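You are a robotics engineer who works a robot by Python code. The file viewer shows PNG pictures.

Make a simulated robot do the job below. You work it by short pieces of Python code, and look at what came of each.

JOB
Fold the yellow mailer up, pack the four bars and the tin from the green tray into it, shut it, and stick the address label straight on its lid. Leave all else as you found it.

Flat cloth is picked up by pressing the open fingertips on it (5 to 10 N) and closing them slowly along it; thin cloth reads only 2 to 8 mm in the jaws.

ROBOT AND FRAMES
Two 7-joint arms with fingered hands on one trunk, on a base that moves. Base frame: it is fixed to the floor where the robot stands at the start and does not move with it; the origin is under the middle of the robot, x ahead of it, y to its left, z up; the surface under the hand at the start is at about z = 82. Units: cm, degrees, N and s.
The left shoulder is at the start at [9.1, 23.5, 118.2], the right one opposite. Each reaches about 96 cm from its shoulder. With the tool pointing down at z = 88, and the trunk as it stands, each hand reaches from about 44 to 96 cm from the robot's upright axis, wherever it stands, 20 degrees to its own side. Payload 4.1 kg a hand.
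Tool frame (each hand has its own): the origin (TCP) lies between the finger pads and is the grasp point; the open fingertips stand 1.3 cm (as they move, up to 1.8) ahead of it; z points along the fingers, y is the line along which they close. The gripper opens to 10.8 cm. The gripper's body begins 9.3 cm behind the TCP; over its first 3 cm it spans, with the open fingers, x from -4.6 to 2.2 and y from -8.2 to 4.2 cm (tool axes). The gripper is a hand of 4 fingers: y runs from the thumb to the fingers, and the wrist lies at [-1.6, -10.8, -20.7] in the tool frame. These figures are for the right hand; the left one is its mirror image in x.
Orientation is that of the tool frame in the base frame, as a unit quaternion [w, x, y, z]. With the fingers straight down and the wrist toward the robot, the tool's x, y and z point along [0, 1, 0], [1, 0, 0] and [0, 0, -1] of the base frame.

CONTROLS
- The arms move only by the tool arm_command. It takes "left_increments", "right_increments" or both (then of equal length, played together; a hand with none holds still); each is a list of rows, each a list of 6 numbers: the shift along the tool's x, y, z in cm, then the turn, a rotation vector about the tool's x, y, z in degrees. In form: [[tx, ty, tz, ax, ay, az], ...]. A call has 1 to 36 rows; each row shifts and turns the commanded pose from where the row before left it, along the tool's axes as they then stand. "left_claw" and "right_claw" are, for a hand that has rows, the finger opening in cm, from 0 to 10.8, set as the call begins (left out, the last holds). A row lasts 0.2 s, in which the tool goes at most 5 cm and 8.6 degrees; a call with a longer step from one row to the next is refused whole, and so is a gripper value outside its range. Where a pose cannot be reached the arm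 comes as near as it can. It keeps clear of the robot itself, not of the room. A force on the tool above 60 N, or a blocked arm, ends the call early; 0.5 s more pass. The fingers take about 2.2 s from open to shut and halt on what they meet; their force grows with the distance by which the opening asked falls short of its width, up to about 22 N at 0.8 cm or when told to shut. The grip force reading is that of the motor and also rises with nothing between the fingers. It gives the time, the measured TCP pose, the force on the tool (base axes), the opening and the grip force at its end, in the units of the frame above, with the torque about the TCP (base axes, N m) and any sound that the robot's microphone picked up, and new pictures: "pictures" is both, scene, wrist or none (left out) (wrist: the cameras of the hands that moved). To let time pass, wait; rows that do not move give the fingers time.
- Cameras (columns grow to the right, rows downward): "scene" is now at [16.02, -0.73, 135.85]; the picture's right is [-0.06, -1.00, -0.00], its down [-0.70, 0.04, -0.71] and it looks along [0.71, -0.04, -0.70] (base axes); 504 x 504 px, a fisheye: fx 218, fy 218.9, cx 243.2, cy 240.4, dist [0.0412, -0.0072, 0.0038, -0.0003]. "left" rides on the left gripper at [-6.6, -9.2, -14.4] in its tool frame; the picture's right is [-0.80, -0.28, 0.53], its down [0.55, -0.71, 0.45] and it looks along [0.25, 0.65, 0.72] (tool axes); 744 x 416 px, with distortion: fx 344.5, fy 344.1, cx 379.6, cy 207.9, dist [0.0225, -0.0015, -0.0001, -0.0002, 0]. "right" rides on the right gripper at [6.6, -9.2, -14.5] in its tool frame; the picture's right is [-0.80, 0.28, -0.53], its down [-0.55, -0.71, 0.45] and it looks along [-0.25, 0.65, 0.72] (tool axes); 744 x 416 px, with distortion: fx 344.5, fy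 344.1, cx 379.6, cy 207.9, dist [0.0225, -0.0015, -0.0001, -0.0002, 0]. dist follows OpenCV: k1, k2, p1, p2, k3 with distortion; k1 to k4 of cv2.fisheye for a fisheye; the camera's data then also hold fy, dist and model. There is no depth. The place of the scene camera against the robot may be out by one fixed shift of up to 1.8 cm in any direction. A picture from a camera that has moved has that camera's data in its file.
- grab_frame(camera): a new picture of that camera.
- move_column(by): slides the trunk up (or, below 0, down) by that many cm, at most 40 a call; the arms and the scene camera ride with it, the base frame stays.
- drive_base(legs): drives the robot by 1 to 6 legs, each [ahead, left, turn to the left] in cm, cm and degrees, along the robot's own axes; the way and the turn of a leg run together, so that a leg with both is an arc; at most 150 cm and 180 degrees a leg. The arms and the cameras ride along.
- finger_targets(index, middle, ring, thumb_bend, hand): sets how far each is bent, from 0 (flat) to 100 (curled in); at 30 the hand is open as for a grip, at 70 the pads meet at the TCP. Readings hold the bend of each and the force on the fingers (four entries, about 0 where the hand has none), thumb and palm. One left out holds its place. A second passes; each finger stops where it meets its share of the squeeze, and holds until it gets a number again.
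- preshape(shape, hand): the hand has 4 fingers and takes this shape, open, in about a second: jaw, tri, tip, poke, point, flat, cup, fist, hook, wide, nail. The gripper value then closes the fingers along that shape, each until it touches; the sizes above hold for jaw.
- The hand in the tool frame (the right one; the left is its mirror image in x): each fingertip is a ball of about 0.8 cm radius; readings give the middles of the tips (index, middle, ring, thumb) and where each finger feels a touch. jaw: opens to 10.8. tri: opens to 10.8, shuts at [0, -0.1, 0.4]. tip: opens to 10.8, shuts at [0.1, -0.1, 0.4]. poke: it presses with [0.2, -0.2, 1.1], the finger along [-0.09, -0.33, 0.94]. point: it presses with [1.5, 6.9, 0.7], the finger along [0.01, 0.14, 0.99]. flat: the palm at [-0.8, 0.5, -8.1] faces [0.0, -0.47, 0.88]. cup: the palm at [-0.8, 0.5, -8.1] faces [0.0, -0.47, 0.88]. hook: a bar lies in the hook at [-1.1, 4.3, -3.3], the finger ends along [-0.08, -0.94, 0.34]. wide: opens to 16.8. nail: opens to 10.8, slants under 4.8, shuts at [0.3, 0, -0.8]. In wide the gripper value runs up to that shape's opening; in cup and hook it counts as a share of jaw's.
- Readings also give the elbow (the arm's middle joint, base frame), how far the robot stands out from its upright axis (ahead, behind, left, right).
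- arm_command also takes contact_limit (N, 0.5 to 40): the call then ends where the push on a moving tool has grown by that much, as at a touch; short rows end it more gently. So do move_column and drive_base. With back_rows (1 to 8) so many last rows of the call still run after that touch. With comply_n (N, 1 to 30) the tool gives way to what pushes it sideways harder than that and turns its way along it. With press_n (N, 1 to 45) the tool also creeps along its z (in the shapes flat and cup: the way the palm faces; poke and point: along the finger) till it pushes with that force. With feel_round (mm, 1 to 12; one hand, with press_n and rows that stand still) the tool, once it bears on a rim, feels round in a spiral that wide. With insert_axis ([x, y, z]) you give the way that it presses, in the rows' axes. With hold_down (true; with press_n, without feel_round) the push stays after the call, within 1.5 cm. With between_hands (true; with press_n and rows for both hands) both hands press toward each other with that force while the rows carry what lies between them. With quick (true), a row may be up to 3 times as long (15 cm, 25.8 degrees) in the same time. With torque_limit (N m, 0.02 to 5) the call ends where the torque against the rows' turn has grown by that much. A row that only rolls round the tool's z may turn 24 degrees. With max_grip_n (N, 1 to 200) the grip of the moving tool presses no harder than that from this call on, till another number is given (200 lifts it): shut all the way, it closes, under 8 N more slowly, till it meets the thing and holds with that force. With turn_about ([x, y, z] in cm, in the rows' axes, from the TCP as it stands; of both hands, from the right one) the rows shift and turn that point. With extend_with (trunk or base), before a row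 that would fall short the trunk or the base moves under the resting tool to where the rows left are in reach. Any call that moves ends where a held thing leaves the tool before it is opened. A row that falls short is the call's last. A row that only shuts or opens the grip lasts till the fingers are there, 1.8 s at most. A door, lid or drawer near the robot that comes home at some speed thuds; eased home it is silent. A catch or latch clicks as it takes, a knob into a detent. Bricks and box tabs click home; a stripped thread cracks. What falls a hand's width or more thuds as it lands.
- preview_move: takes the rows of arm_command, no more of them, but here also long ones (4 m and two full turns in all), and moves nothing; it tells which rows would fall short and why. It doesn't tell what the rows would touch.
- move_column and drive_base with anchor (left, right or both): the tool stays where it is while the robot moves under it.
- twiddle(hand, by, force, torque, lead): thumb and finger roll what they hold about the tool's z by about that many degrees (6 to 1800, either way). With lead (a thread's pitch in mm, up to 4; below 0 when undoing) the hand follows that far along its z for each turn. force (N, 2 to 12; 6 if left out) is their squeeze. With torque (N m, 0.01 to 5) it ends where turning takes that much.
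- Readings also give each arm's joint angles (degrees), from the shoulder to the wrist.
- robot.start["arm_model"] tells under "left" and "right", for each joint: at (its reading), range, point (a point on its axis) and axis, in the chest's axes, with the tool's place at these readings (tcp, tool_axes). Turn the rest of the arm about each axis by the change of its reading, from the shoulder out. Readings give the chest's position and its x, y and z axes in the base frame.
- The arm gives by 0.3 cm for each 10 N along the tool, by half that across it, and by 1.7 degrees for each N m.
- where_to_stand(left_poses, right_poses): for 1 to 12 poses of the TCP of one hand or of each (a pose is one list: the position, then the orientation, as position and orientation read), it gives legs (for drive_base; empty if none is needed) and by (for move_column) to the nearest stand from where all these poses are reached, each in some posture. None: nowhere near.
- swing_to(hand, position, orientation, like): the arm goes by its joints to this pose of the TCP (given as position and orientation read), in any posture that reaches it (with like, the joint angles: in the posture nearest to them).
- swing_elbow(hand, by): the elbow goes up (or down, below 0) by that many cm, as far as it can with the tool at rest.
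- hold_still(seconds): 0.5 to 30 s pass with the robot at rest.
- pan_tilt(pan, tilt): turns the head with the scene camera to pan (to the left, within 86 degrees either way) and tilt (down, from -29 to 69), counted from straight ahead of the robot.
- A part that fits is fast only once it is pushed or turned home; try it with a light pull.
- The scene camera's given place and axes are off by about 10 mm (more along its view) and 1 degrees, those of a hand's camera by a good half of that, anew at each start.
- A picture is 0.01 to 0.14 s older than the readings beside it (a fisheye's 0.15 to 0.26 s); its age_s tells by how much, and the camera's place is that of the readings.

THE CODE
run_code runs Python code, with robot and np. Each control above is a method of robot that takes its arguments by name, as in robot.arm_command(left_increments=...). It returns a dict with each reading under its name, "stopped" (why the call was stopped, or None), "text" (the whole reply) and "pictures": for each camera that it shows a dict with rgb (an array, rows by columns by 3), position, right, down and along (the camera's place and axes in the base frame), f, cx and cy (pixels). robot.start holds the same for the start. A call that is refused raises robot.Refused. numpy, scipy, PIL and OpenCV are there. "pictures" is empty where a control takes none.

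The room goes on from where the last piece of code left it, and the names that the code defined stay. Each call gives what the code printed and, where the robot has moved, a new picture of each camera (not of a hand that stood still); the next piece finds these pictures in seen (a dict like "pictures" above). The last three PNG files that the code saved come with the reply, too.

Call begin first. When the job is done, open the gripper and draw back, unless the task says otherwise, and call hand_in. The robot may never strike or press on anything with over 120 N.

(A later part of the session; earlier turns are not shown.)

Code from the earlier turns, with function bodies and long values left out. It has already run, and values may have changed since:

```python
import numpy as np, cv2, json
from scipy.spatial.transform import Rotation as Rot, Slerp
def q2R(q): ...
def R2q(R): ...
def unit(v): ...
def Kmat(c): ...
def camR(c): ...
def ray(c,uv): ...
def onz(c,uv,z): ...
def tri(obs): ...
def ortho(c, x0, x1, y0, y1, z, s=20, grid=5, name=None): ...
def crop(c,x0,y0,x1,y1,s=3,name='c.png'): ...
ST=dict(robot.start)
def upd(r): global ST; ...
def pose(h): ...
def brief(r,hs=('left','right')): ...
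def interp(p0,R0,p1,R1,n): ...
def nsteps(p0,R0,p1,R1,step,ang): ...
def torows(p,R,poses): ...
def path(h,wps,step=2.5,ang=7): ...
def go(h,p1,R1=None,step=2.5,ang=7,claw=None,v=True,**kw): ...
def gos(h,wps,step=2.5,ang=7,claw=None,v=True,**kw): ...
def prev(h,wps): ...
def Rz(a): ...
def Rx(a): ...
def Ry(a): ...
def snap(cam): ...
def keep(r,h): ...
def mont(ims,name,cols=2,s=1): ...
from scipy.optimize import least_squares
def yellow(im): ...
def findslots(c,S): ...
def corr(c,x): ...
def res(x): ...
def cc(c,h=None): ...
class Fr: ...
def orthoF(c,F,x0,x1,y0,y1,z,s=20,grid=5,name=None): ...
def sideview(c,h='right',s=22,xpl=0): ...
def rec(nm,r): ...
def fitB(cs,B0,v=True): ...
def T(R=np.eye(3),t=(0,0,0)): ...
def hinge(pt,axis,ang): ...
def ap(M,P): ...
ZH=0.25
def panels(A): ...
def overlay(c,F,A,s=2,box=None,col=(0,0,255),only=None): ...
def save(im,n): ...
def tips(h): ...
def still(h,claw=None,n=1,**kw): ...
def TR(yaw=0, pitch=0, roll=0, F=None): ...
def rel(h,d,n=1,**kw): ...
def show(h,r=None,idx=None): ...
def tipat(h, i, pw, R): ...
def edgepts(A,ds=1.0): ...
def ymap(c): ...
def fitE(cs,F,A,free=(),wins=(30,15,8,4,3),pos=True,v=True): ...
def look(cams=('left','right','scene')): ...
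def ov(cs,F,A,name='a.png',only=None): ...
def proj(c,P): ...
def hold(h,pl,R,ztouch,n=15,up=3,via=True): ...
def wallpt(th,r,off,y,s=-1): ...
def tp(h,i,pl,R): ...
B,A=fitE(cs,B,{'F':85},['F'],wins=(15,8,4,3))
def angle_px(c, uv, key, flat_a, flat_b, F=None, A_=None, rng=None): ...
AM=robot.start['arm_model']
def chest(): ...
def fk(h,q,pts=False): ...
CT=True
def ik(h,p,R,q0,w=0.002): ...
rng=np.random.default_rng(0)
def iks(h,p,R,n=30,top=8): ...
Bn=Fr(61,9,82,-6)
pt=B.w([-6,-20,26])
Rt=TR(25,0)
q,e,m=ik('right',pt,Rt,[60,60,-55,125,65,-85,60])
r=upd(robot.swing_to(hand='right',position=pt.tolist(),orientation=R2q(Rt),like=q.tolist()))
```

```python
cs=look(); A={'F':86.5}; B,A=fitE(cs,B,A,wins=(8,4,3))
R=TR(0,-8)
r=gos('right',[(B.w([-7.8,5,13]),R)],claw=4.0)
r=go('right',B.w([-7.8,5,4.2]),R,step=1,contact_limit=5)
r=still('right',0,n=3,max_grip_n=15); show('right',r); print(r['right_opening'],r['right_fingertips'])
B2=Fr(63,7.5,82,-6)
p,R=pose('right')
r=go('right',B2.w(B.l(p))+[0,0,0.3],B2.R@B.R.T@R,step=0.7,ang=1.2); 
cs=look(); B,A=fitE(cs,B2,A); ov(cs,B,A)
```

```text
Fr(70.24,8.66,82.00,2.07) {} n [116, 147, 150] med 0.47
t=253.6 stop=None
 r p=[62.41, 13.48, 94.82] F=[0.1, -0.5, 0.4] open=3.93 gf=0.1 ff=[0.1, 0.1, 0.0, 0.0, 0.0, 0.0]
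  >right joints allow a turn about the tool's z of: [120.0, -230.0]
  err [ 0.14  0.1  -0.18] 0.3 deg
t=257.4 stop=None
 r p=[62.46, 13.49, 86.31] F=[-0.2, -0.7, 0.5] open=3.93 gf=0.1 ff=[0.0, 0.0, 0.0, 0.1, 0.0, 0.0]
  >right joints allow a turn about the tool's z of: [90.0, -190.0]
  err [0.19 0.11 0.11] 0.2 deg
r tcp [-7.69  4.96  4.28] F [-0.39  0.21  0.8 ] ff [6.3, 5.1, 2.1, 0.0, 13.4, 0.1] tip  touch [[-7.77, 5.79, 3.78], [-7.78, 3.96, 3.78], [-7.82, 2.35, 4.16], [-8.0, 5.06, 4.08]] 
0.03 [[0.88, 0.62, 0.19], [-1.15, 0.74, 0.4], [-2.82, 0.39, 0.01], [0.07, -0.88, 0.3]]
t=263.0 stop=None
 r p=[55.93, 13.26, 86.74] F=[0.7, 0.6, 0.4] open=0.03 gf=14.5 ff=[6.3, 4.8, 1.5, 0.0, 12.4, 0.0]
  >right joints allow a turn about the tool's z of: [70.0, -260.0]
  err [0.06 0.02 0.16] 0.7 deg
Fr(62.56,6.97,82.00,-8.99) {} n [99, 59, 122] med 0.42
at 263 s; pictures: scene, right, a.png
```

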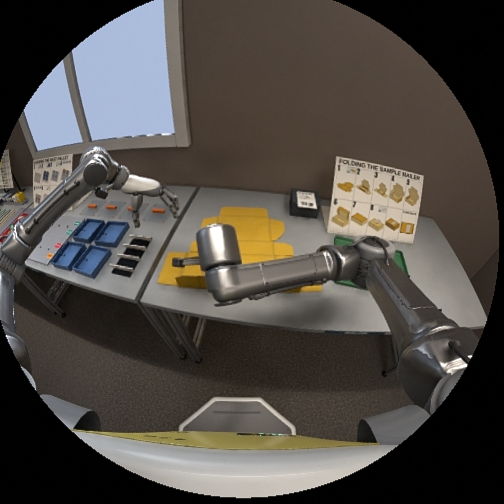

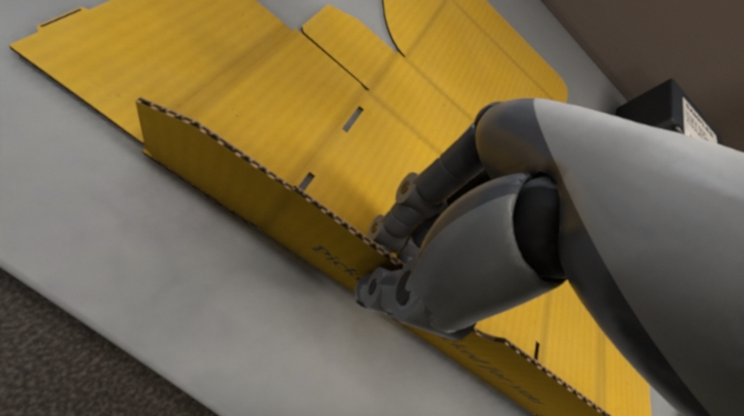

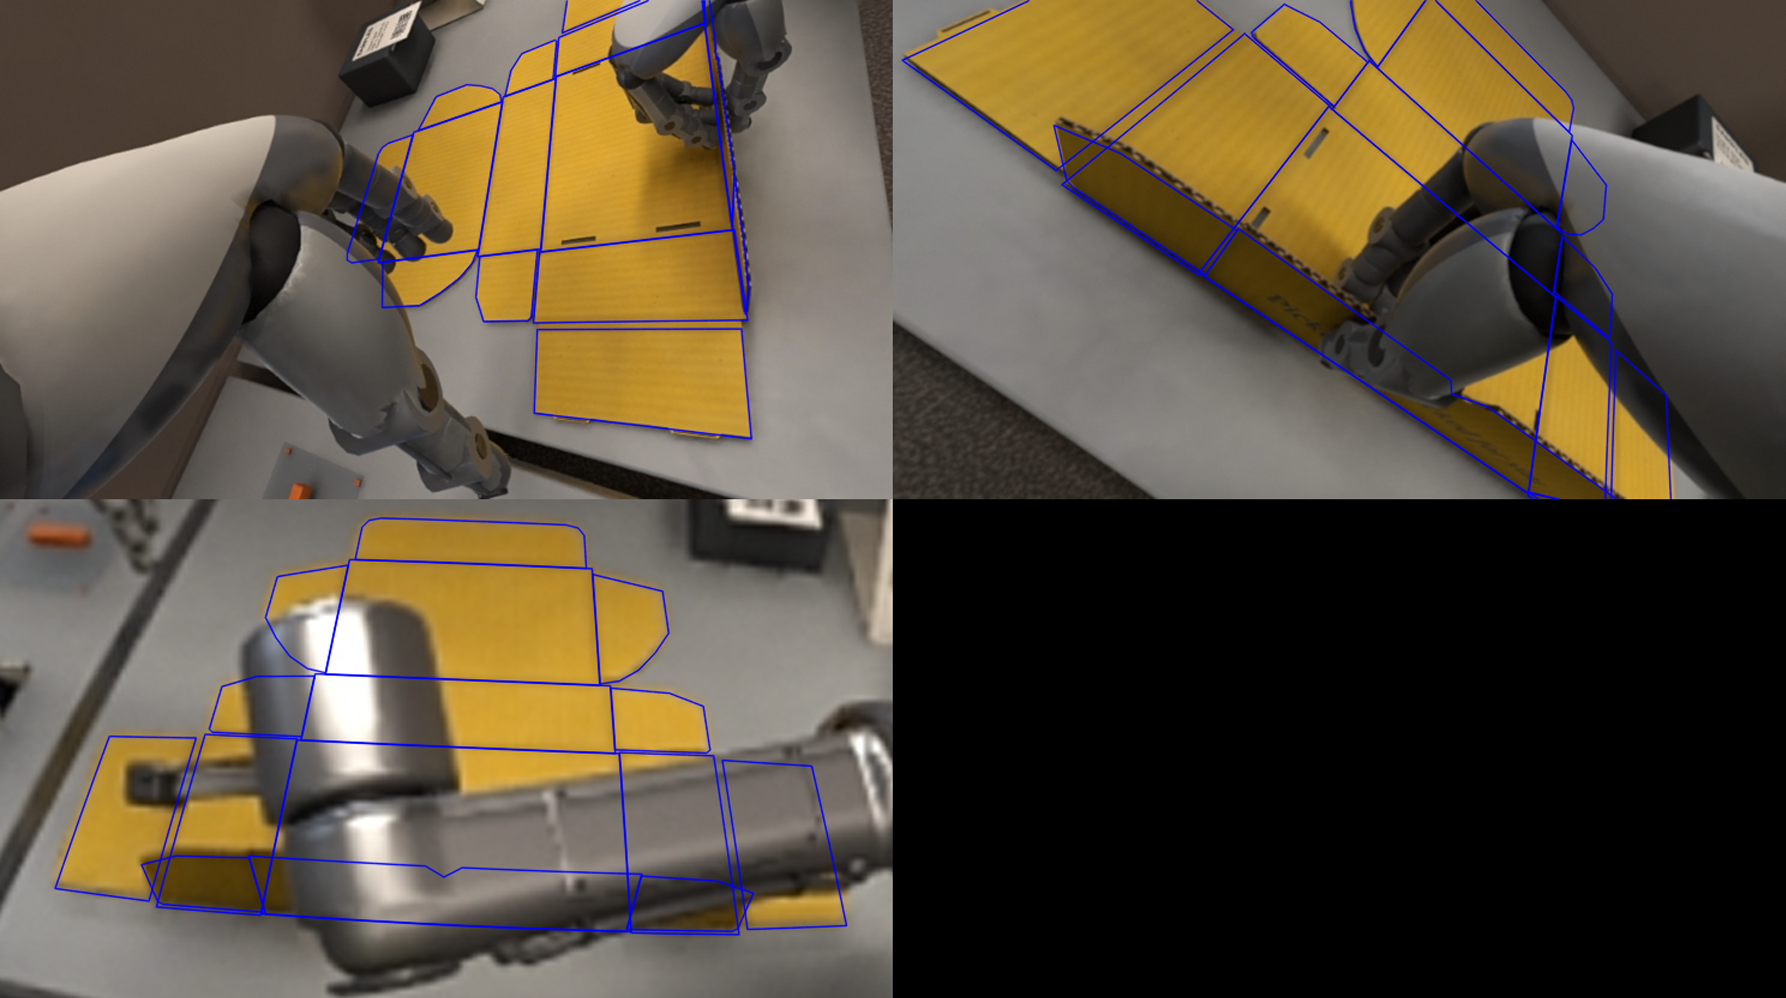

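```python
def chk(h,p,R,adv=0,dz=0,q0=None):
    hd=np.radians(ST['robot x, y, heading'][2]); sh=np.array([adv*np.cos(hd),adv*np.sin(hd),dz])
    q,e,m=ik(h,np.array(p)-sh,R,q0 if q0 is not None else ST[h+'_joint angles']); P=fk(h,q,True)[2]+sh
    return 'e=%.1f m=%.0f q=%s elbow=%s wrist=%s'%(e,m,np.round(q).astype(int),np.round(P[3]).astype(int),np.round(P[5]).astype(int))
for adv,dz in[(5,0),(8,0),(6,-6)]:
    print(adv,dz)
    print(' Llow ',chk('left',B.w([20,24,-1]),TR(-90),adv,dz))
    print(' Lmid ',chk('left',B.w([20,22,6]),TR(-100),adv,dz))
    print(' Lhigh',chk('left',B.w([4,19,6]),TR(-110),adv,dz))
    print(' Rnow ',chk('right',*pose('right'),adv,dz))
    print(' Rlift',chk('right',pose('right')[0]+[3,0,14],TR(0,-15),adv,dz))
    print(' Rhold',chk('right',B.w([-3.5,-17,-1]),TR(90),adv,dz))
```

```text
5 0
 Llow  e=0.0 m=33 q=[ 60  34 -41  53  94 -82 -73] elbow=[ 56  46 105] wrist=[ 89  38 102]
 Lmid  e=0.0 m=23 q=[ 66  33 -39  53  97 -92 -76] elbow=[ 58  45 108] wrist=[ 91  35 109]
 Lhigh e=0.0 m=28 q=[ 51  49 -40 101 103 -87 -58] elbow=[ 51  57 104] wrist=[ 76  34 109]
 Rnow  e=0.0 m=6 q=[  62   25  -76  130   39 -109  107] elbow=[ 50 -21 102] wrist=[ 48  13 109]
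 Rlift e=0.0 m=0 q=[  75   26  -57  126   66 -115  106] elbow=[ 53 -20 112] wrist=[ 54  12 124]
 Rhold e=0.0 m=19 q=[ 33  60 -45 125  83 -62 -29] elbow=[ 30 -43 102] wrist=[ 56 -20 102]
8 0
 Llow  e=0.0 m=35 q=[ 56  39 -41  67  95 -80 -66] elbow=[ 57  50 103] wrist=[ 89  38 102]
 Lmid  e=0.0 m=25 q=[ 62  38 -40  67  98 -90 -69] elbow=[ 59  48 107] wrist=[ 91  35 109]
 Lhigh e=0.0 m=31 q=[ 48  51 -40 108 103 -84 -55] elbow=[ 53  58 104] wrist=[ 76  34 109]
 Rnow  e=0.0 m=2 q=[  61   23  -78  134   38 -113  110] elbow=[ 52 -20 101] wrist=[ 48  13 109]
 Rlift e=0.0 m=0 q=[  77   27  -59  131   69 -115  113] elbow=[ 56 -20 113] wrist=[ 54  12 124]
 Rhold e=0.0 m=13 q=[ 36  66 -53 131  81 -54 -25] elbow=[ 32 -45 106] wrist=[ 56 -20 102]
6 -6
 Llow  e=0.0 m=30 q=[ 61  39 -40  64  96 -85 -65] elbow=[ 57  49 101] wrist=[ 89  38 102]
 Lmid  e=0.0 m=20 q=[ 68  37 -38  61  99 -95 -69] elbow=[ 59  47 104] wrist=[ 91  35 109]
 Lhigh e=0.0 m=25 q=[ 54  51 -36 105 107 -90 -53] elbow=[ 53  58 101] wrist=[ 76  34 109]
 Rnow  e=0.0 m=0 q=[  67   24  -70  135   48 -115  110] elbow=[ 52 -20  99] wrist=[ 48  13 109]
 Rlift e=0.0 m=0 q=[  83   29  -54  127   77 -115  110] elbow=[ 55 -20 112] wrist=[ 54  12 124]
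 Rhold e=0.0 m=13 q=[ 31  58 -32 131  86 -72 -24] elbow=[ 31 -42  95] wrist=[ 56 -20 102]
at 263 s; pictures: none, as the robot has not moved
```

```python
r=upd(robot.drive_base(legs=[[3,0,0]],anchor='right')); brief(r)
r=upd(robot.preshape(shape='flat',hand='left')); still('left',n=3); print(ST['left_fingertips'])
R=TR(-90,0)
r=gos('left',[tp('left',1,[20,22,10],R),tp('left',1,[20,20,1.6],R)],step=2)
p,Rr=pose('right')
r=go('right',p+B.R@[1,0,11],B.R@Rx(5)@Ry(5)@B.R.T@Rr,step=1,ang=2); show('right',r)
cs=look(); mont([cs[0],cs[1]],'a.png')
```

```text
t=264.9 stop=None
 l p=[72.41, 30.42, 99.97] F=[0.5, 0.5, -0.5] open=9.93 gf=0.1 ff=[0.1, 0.0, 0.0, 0.0, 0.0, 0.0]
 r p=[55.91, 13.26, 86.72] F=[-0.3, -0.5, -0.6] open=0.03 gf=14.8 ff=[6.6, 4.8, 1.4, 0.1, 12.5, 0.0]
[[-1.32, 10.42, -2.72], [1.13, 11.48, -2.02], [3.54, 10.58, -2.55], [-1.33, 5.37, -3.03]]
t=270.6 stop=None
 l p=[86.43, 35.18, 81.48] F=[0.9, 0.1, 0.7] open=10.37 gf=0.0 ff=[0.0, 0.0, 0.1, 0.1, 0.0, 0.0]
  >left joints allow a turn about the tool's z of: [0.0, -210.0]
  err [ 0.31  0.07 -0.1 ] 0.1 deg
t=273.5 stop=None
 r p=[56.81, 13.23, 97.65] F=[0.4, 0.0, -0.9] open=0.06 gf=15.6 ff=[6.0, 4.9, 1.2, 0.1, 11.9, 0.0]
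  >right joints allow a turn about the tool's z of: [110.0, -260.0]
  err [-0.09  0.13 -0.07] 0.2 deg
r tcp [-6.66  5.29 15.65] F [ 0.4   0.06 -0.9 ] ff [6.0, 4.9, 1.2, 0.1, 11.9, 0.0] tip  touch [[-6.73, 6.27, 15.28], [-6.78, 4.44, 15.18], [-6.76, 2.53, 15.54], [-7.12, 5.26, 15.6]]
at 273 s; pictures: scene, right, left, a.png
```

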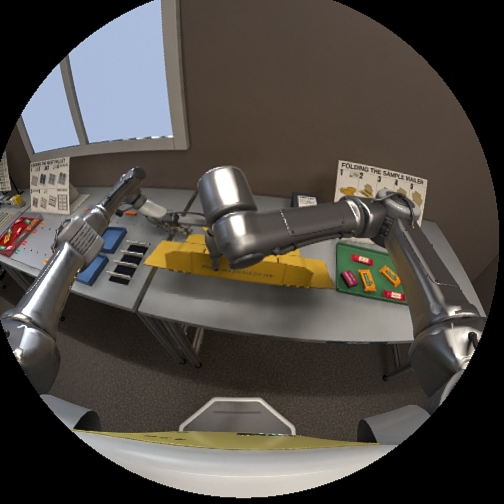

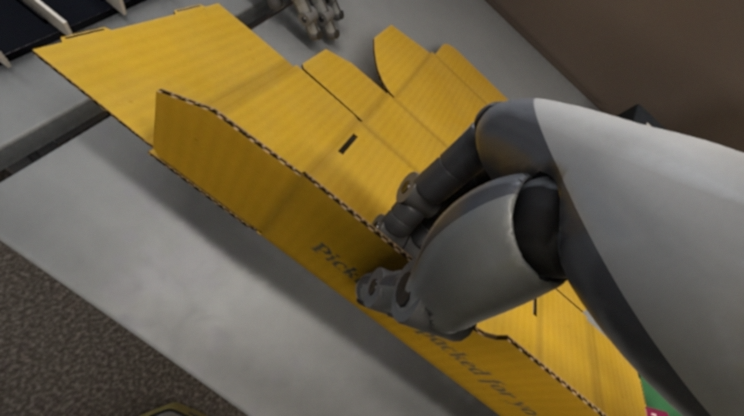

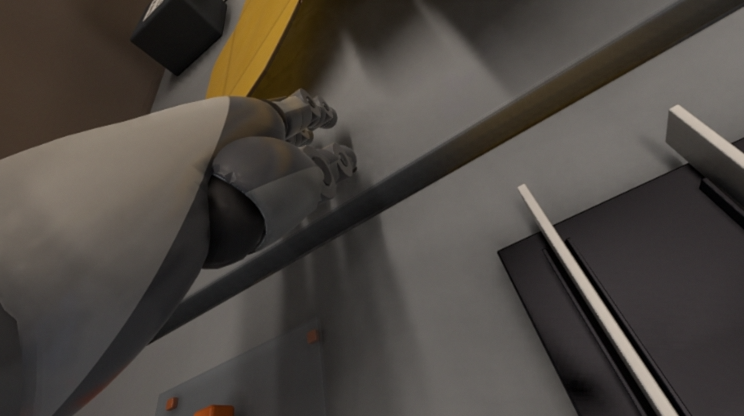

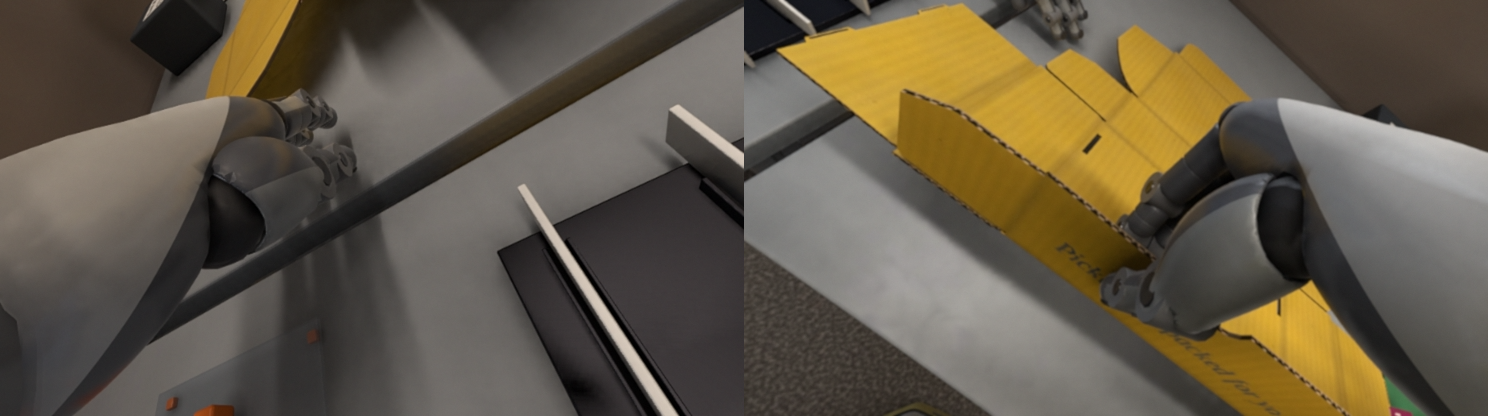

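```python
def onplane(c,uv,axis,val,F=None):
    F=F or B; d=ray(c,uv)@F.R; p=F.l(c['position']); return p+d*((val-p[axis])/d[:,axis])[:,None]
print(onplane(cs[1],[(375,38),(391,26)],1,16.4))
R=TR(-90,0)
r=gos('left',[tp('left',1,[20,12,1.6],R)],step=1,contact_limit=6); show('left',r,1)
c=snap('left')
r=go('right',p+[0,0,-0.2],Rr,step=1,ang=2,contact_limit=8); show('right',r); show('left',r,1)
cs=look(); mont([c,cs[0]],'a.png')
```

```text
[[28.05 16.4  -1.47]
 [36.89 16.4  -5.06]]
t=278.0 stop=None
 l p=[84.62, 26.99, 81.69] F=[0.0, -0.8, -0.1] open=10.37 gf=0.0 ff=[0.1, 0.1, 0.2, 0.1, 0.0, 0.0]
  >left joints allow a turn about the tool's z of: [10.0, -210.0]
  err [-0.25 -0.22  0.11] 0.2 deg
l tcp [18.66 23.22 -0.31] F [ 0.12 -0.79 -0.1 ] ff [0.1, 0.1, 0.2, 0.1, 0.0, 0.0] tip [19.78 11.74  1.69] touch None 
t=282.9 stop=None
 r p=[55.89, 13.09, 86.59] F=[-0.1, -0.5, 0.2] open=0.09 gf=14.6 ff=[8.3, 4.4, 0.4, 0.0, 12.6, 0.0]
  >right joints allow a turn about the tool's z of: [60.0, -270.0]
  err [-0.02 -0.17  0.07] 0.2 deg
r tcp [-7.54  5.    4.59] F [-0.02 -0.51  0.2 ] ff [8.3, 4.4, 0.4, 0.0, 12.6, 0.0] tip  touch [[-7.38, 6.04, 4.18], [-7.76, 4.09, 4.11], [-8.02, 2.42, 4.7], [-7.94, 5.04, 4.44]] 
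l tcp [18.64 23.23 -0.32] F [-0.72  0.7  -1.1 ] ff [0.0, 0.6, 0.0, 0.1, 0.0, 0.0] tip [19.76 11.84  1.63] touch [None, [19.93, 11.42, 2.4], None, None]
at 283 s; pictures: scene, right, left, a.png
```

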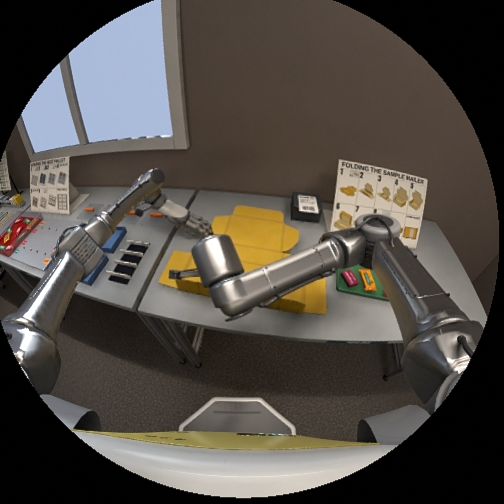

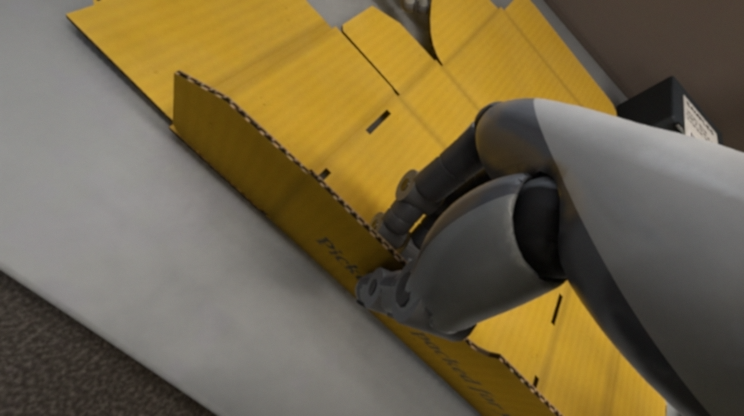

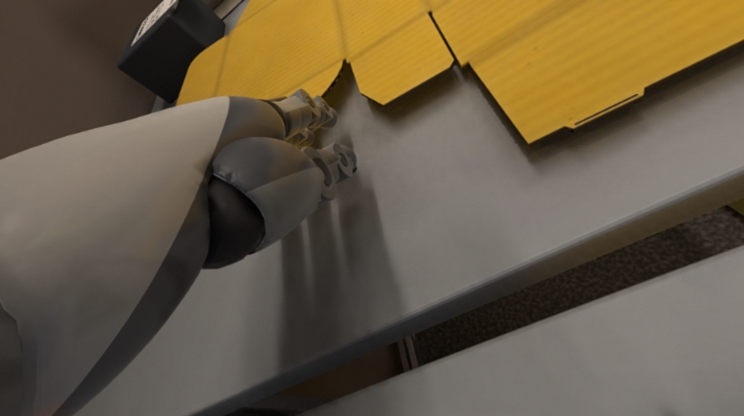

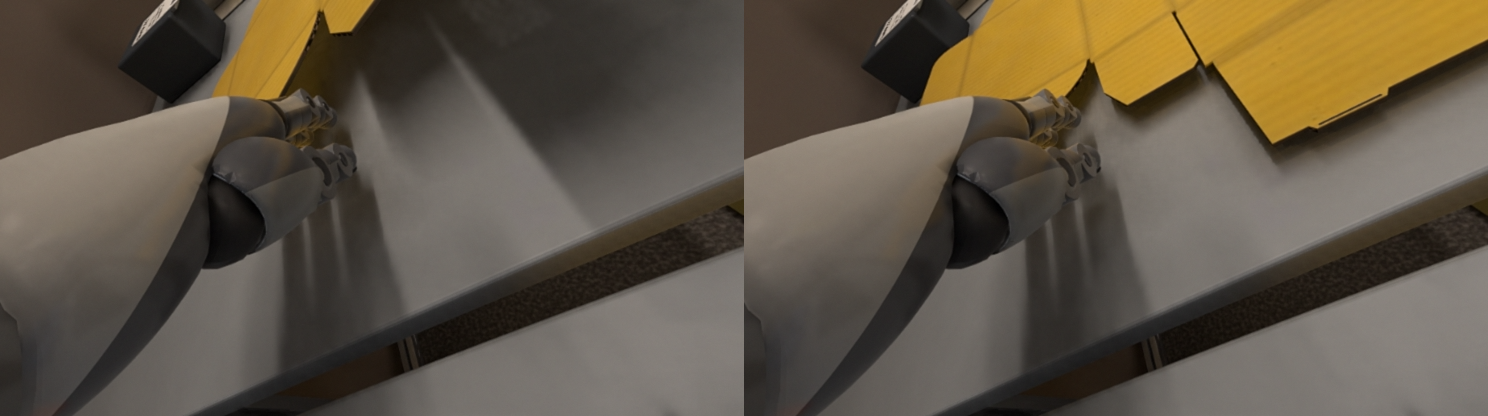

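```python
class Fr6:
    def __init__(s,x): s.x=np.array(x,float); s.o=s.x[:3]; s.a=s.x[3]; s.R=Rz(x[3])@Ry(x[4])@Rx(x[5])
    def w(s,p): return np.array(p,float)@s.R.T+s.o
    def l(s,p): return (np.array(p,float)-s.o)@s.R
    def __repr__(s): return 'Fr6(%s)'%np.round(s.x,2)
def fitP(obs,F,A,free=(),dof=6):
    # obs: (cam,panel,(x,y) flat,uv)
    x0=np.r_[F.x if isinstance(F,Fr6) else [*F.o,F.a,0,0],[A.get(k,0) for k in free]]
    wt=np.r_[[.02,.02,.1 if dof==6 else 100,.02,.02 if dof==6 else 100,.02 if dof==6 else 100] if dof else [100]*6,[.01]*len(free)]
    def f(x):
        G=Fr6(x[:6]);M=panels({**A,**dict(zip(free,x[6:]))})[1]
        return np.r_[np.concatenate([proj(c,G.w(ap(M[k],[p[0],p[1],ZH])))[0]-uv for c,k,p,uv in obs]),(x-x0)*wt]
    s=least_squares(f,x0,loss='soft_l1',f_scale=2); G=Fr6(s.x[:6]);A1={**A,**{k:round(float(v),1) for k,v in zip(free,s.x[6:])}}
    print(G,{k:A1[k] for k in free},'res',np.round(f(s.x)[:2*len(obs)],0)); return G,A1
L,Rc=cs[0],cs[1]
obs=[(L,'IL',(6.85,25.8),(528,141)),(L,'eKL',(12.55,18.3),(383,104)),(L,'WL',(14.5,10.5),(344,61)),(L,'SL',(7.55,11.6),(431,13)),(Rc,'floor',(3.92,10.97),(378,122)),(Rc,'floor',(3.92,-10.97),(557,309)),(Rc,'IL',(-6.85,25.8),(68,14)),(Rc,'eFL',(-12.35,18.3),(176,73))]
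G,A1=fitP(obs,B,A,['F'])
print(G.l(tips('left')), G.w([[-6.85,-25.8,0],[6.85,-25.8,0],[20.7,16.4,0],[26,16.4,0]]))
ov(cs,G,A1)
```

```text
Fr6([ 61.25   5.85  82.44 -17.57  -2.37   1.62]) {'F': 90.9} res [-1.  1. -0.  3.  1. -1. -1. -1.  1. -0. -0.  0. -4.  0.  0.  1.]
[[16.18 16.73  0.78]
 [18.71 16.12 -0.04]
 [21.   17.28  0.39]
 [15.44 21.73  1.  ]] [[ 46.97 -16.68  81.43]
 [ 60.02 -20.81  82.  ]
 [ 85.9   15.24  83.76]
 [ 90.95  13.64  83.98]]
at 283 s; pictures: a.png
```

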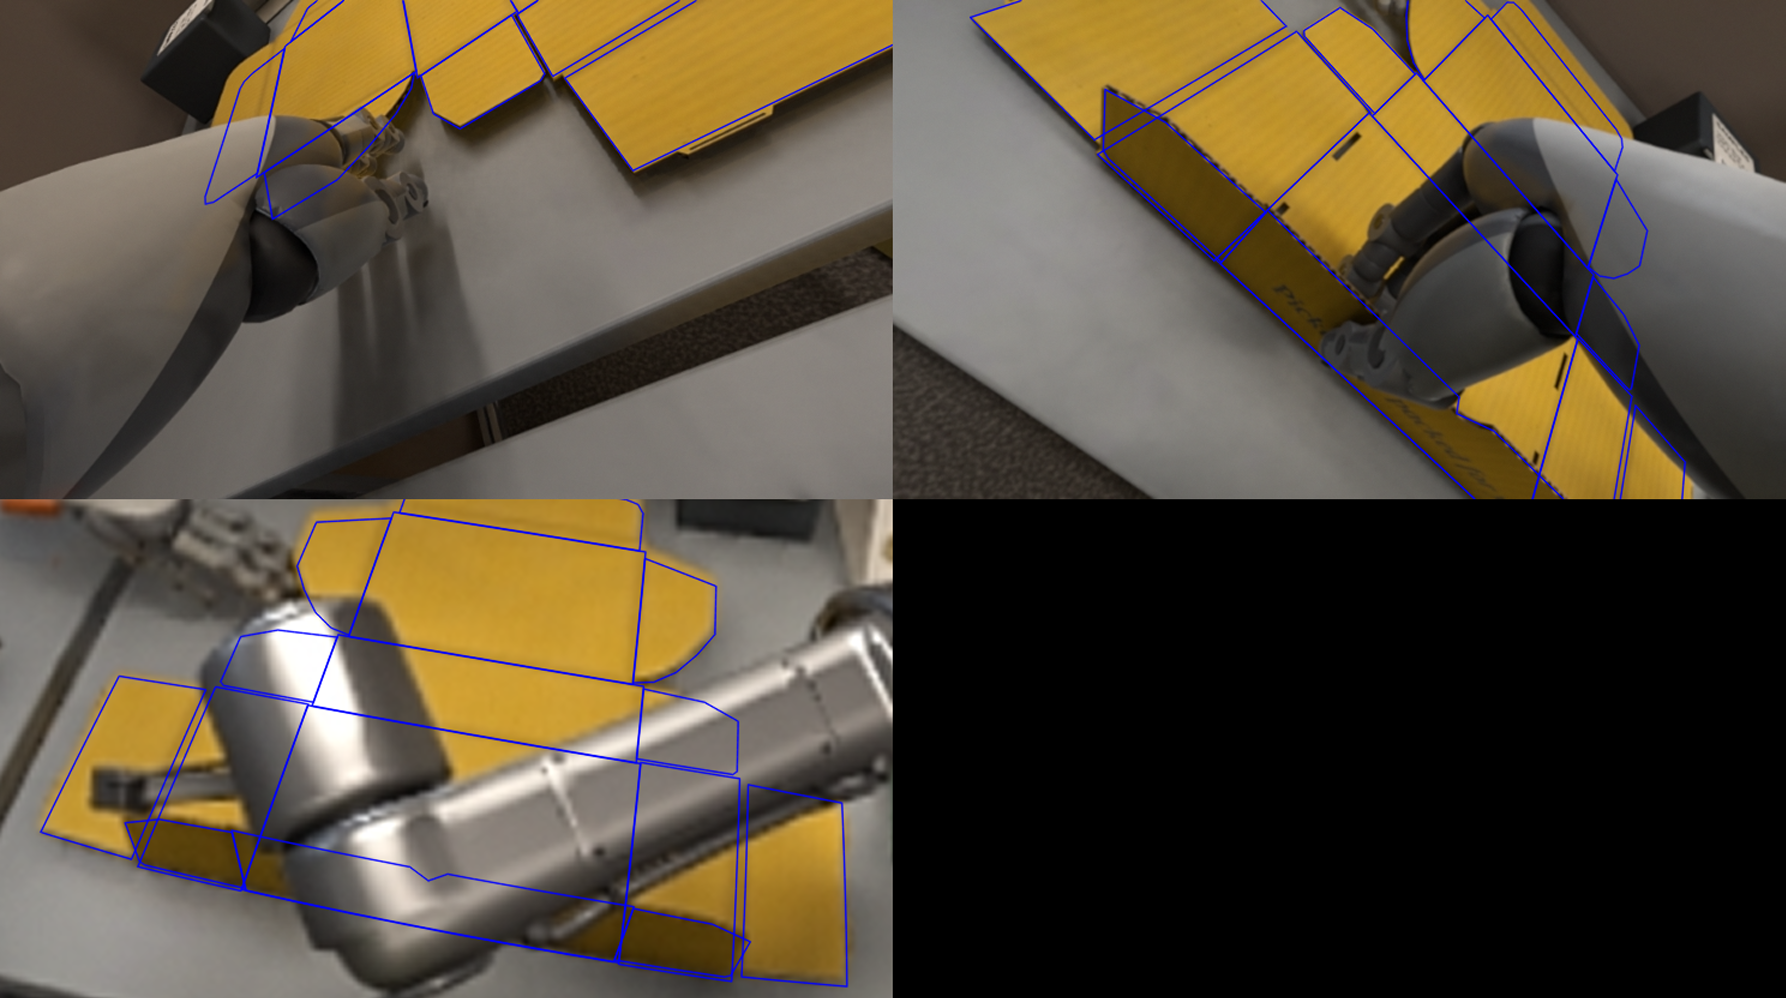

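```python
r=still('right',0,n=2,max_grip_n=22)
p,Rr=pose('right')
r=go('right',p+B.R@[1,0.5,10],B.R@Ry(5)@B.R.T@Rr,step=1,ang=2,v=False)
r=gos('left',[tp('left',1,[22,13,1.3],TR(-90,0))],step=1,v=False)
r=go('right',pose('right')[0],Rz(12)@pose('right')[1],step=1,ang=1.5,v=False); show('right',r);show('left',r,1)
cs=look(); mont([cs[0],cs[1]],'a.png')
```

```text
r tcp [-6.58  5.51 14.54] F [ 0.42 -0.74  0.6 ] ff [15.7, 4.8, 0.0, 0.0, 20.0, 0.0] tip  touch [[-6.51, 6.49, 14.05], [-6.65, 4.77, 14.21], None, [-6.85, 5.28, 14.5]] 
l tcp [21.34 24.55 -0.85] F [-0.12  0.79  0.7 ] ff [0.0, 0.7, 0.1, 0.1, 0.1, 0.1] tip [22.44 13.16  1.3 ] touch [None, [22.52, 13.48, 2.67], None, None]
at 290 s; pictures: scene, right, left, a.png
```

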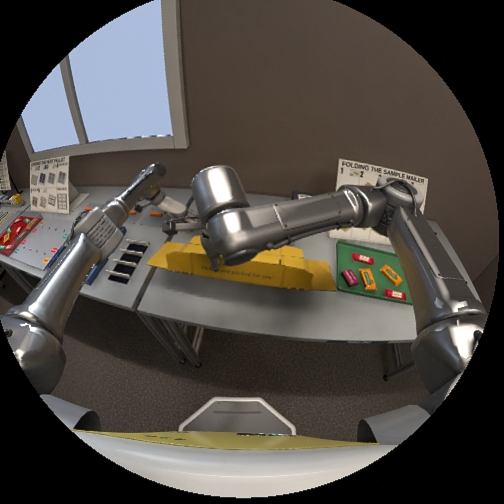

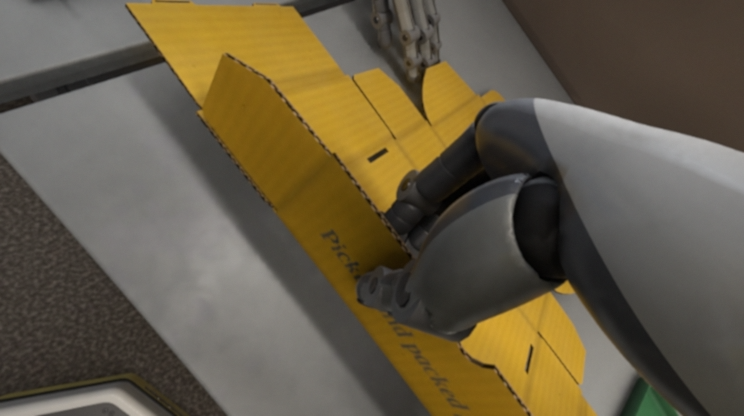

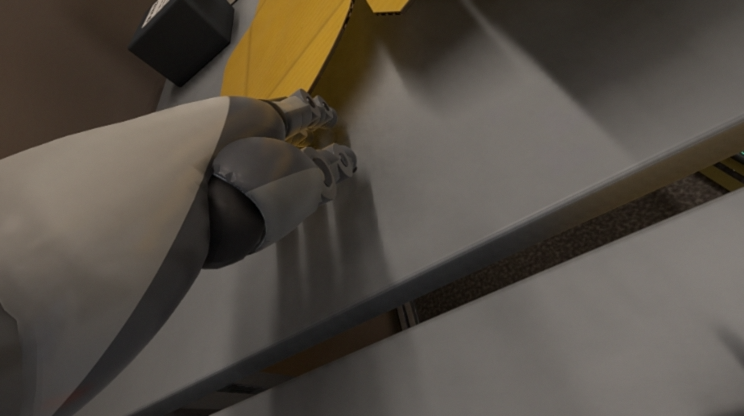

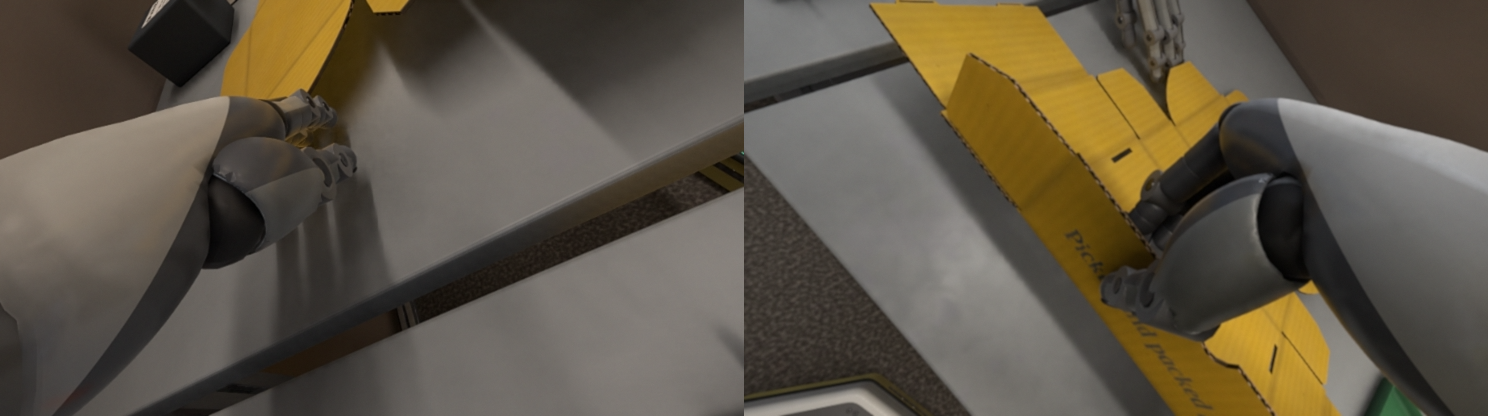

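```python
p1,R1=pose('right')
r=go('right',p1+B.R@[3,1,7],R1,step=1,v=False); show('right',r);show('left',r,1)
r=gos('left',[tp('left',1,[22,11.3,1.3],TR(-90,0))],step=0.5,v=False);show('left',r,1)
c=snap('right')
r=gos('right',[(p1,R1),(p+[0,0.5,0.0],Rz(10)@Rr)],step=1,ang=2,contact_limit=8,v=False); show('right',r); show('left',r,1)
cs=look(); mont([c,cs[1]],'a.png')
```

```text
r tcp [-3.53  6.53 21.54] F [ 0.71  0.01 -0.7 ] ff [10.0, 5.2, 2.0, 0.1, 16.8, 0.0] tip  touch [[-3.66, 7.57, 21.15], [-3.53, 5.61, 21.3], [-3.37, 3.88, 21.66], [-3.83, 6.51, 21.32]] 
l tcp [21.34 24.53 -0.86] F [ 0.07  0.21 -0.6 ] ff [0.0, 0.0, 0.3, 0.0, 0.1, 0.0] tip [22.55 13.07  1.19] touch [None, None, [24.95, 18.65, 7.03], None] 
l tcp [20.38 22.79 -0.67] F [-0.15 -0.33  0.6 ] ff [0.0, 0.0, 0.5, 0.1, 0.0, 0.1] tip [21.63 11.35  1.42] touch [None, None, [23.95, 17.75, 7.71], None] 
r tcp [-7.69  5.53  4.65] F [-0.43 -0.47  1.9 ] ff [10.0, 6.3, 2.1, 0.0, 18.3, 0.0] tip  touch [[-7.75, 6.56, 4.17], [-7.68, 4.59, 4.16], [-7.78, 2.84, 4.97], [-8.12, 5.44, 4.58]] 
l tcp [20.37 22.78 -0.68] F [-0.14 -1.03 -0.9 ] ff [0.6, 0.0, 0.1, 0.0, 0.1, 0.0] tip [21.59 11.34  1.44] touch [[19.17, 16.45, 6.98], None, None, None]
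at 302 s; pictures: scene, right, left, a.png
```

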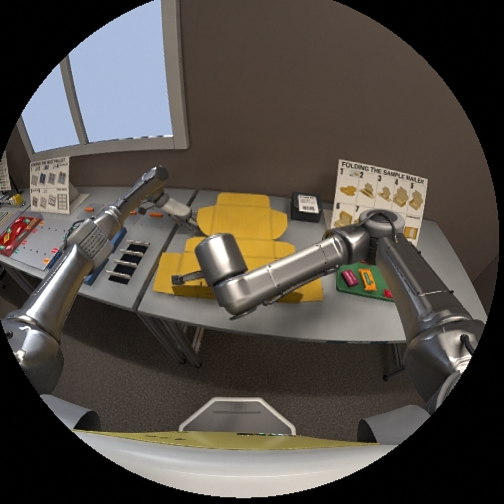

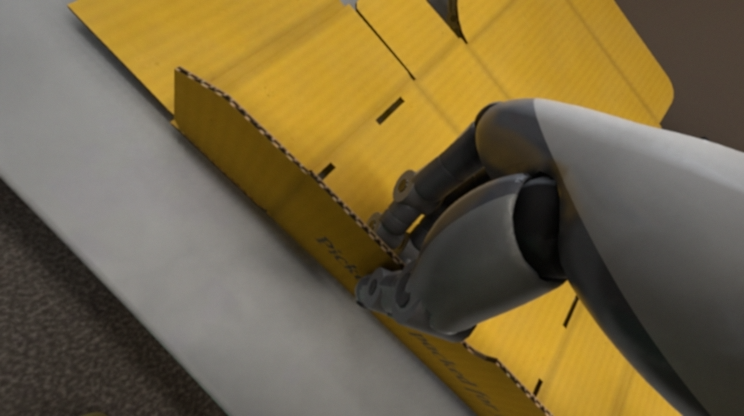

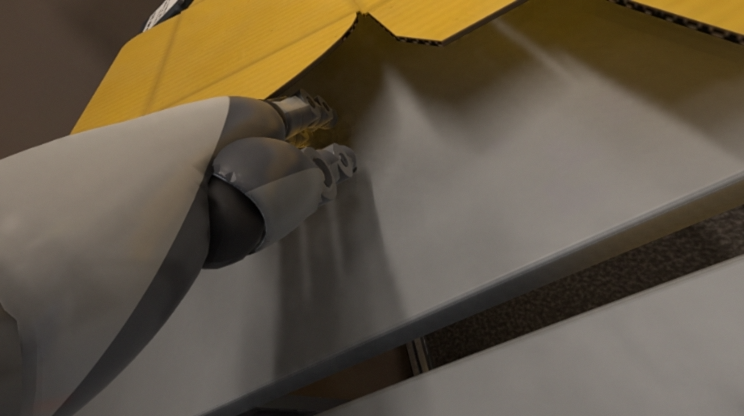

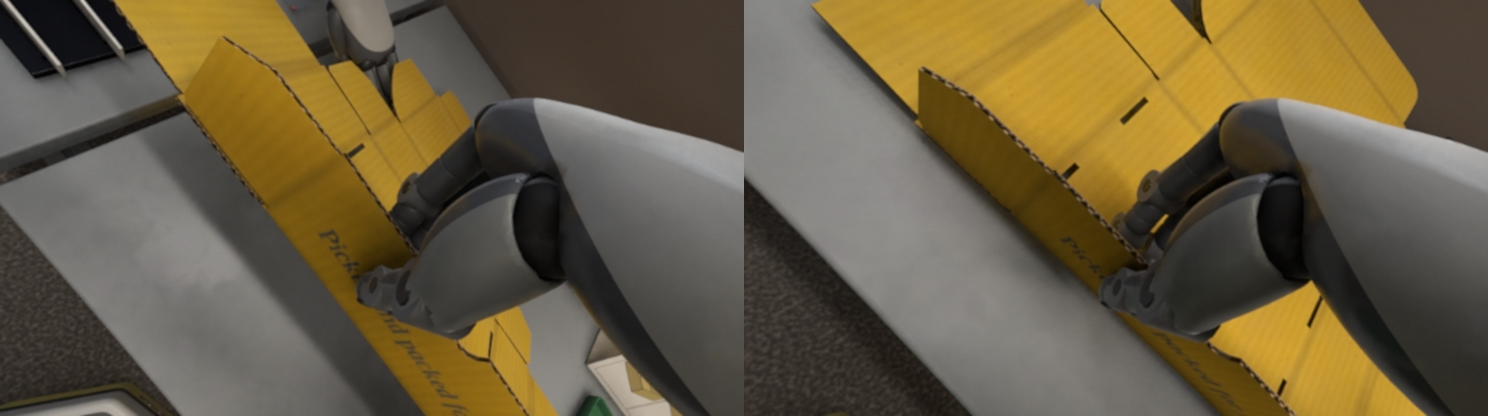

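```python
r=still('right',3.5,n=2,max_grip_n=200)
r=go('right',pose('right')[0]+[0,0,10],v=False)
r=go('right',B.w([-6,-16,16]),TR(60,0),step=3,v=False)
r=upd(robot.preshape(shape='flat',hand='right'))
r=go('right',B.w([-5,-19,10]),TR(90,0),pictures='wrist'); show('left',r,0)
cs=look(); mont([cs[0],cs[1]],'a.png')
```

```text
t=310.0 stop=None
 r p=[54.42, -11.2, 91.78] F=[0.2, -0.5, -0.2] open=10.36 gf=0.1 ff=[0.0, 0.0, 0.1, 0.1, 0.0, 0.0]
  >right joints allow a turn about the tool's z of: [70.0, -180.0]
  err [-0.23 -0.18 -0.22] 0.4 deg
l tcp [20.31 22.63 -0.71] F [ 0.23 -0.17  0.5 ] ff [0.0, 0.0, 0.0, 0.0, 0.1, 0.0] tip [18.98 12.29  1.93] touch None
at 310 s; pictures: scene, right, a.png
```

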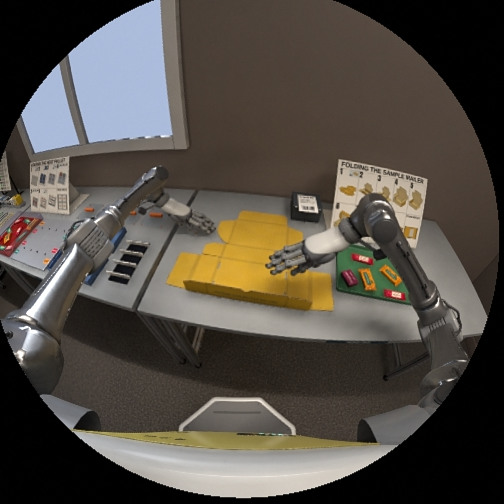

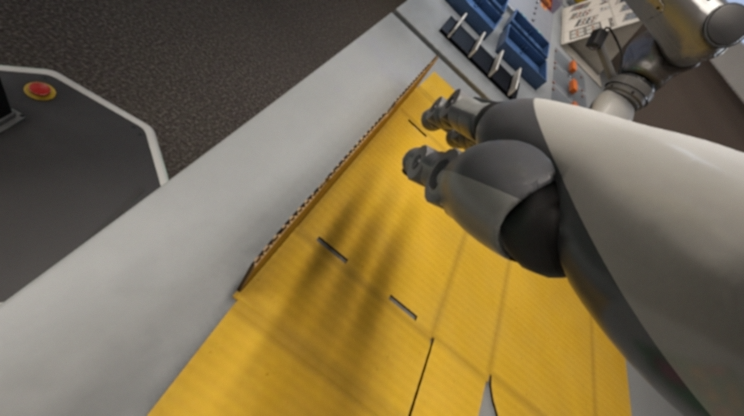

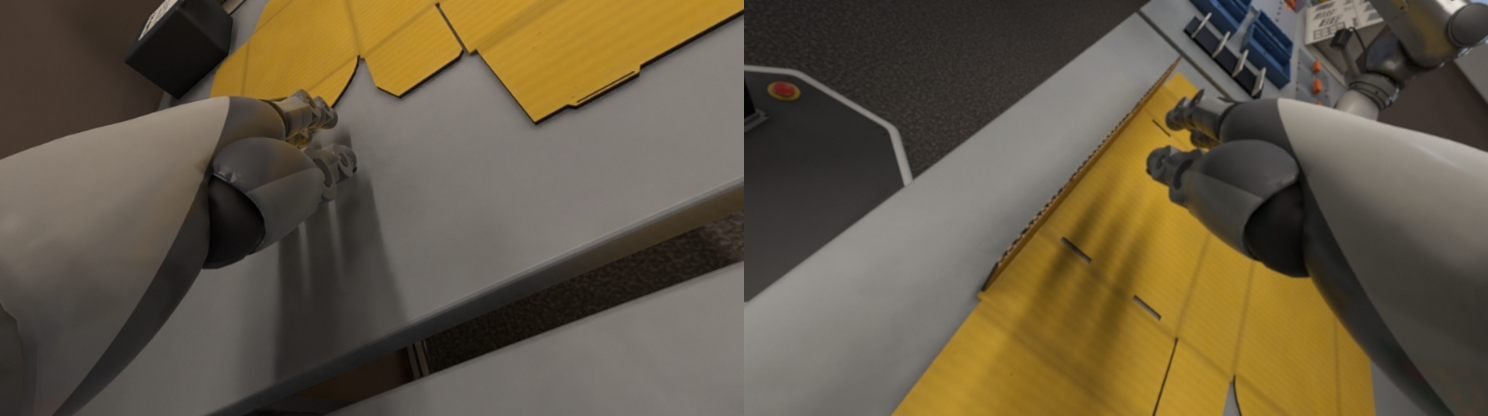

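```python
B,A=fitE(cs,Fr(60.5,4.5,82,-17),A); print(B.w([[-6.85,-25.8,0],[6.85,-25.8,0]]))
r=go('left',pose('left')[0]+[0,3,9],v=False)
r=go('right',B.w([-7,-14,18]),TR(50,0),v=False)
r=upd(robot.preshape(shape='jaw',hand='right'))
R=TR(0,0)
print(chk('right',B.w([-7.8,-3,4]),R))
r=gos('right',[(B.w([-7.8,-3,13]),R)],claw=4.0)
cs=look(); B,A=fitE(cs,B,A,wins=(10,5,3)); ov(cs,B,A)
```

```text
Fr(61.66,3.65,82.00,-17.02) {} n [45, 58, 144] med 0.49
[[ 47.56 -19.01  82.  ]
 [ 60.66 -23.02  82.  ]]
e=0.0 m=3 q=[ 104   34 -126  141   37  -79  154] elbow=[ 50 -20 129] wrist=[ 43   5 107]
t=317.3 stop=None
 r p=[52.15, -7.61, 97.62] F=[0.7, 0.5, -0.4] open=7.52 gf=0.1 ff=[0.0, 0.0, 0.0, 0.0, 0.1, 0.1]
  >right hand out of reach, approached as far as the arm can: row 1 (row 1: joint 3, 4 at its end (1 is at the shoulder); short by 0.5 cm and 3.0 degrees)
  >right joints allow a turn about the tool's z of: [0.0, -10.0]
  err [ -1.18 -10.68   2.62] 58.2 deg
Fr(61.70,3.86,82.00,-17.19) {} n [63, 77, 141] med 0.54
at 318 s; pictures: scene, right, left, a.png
```

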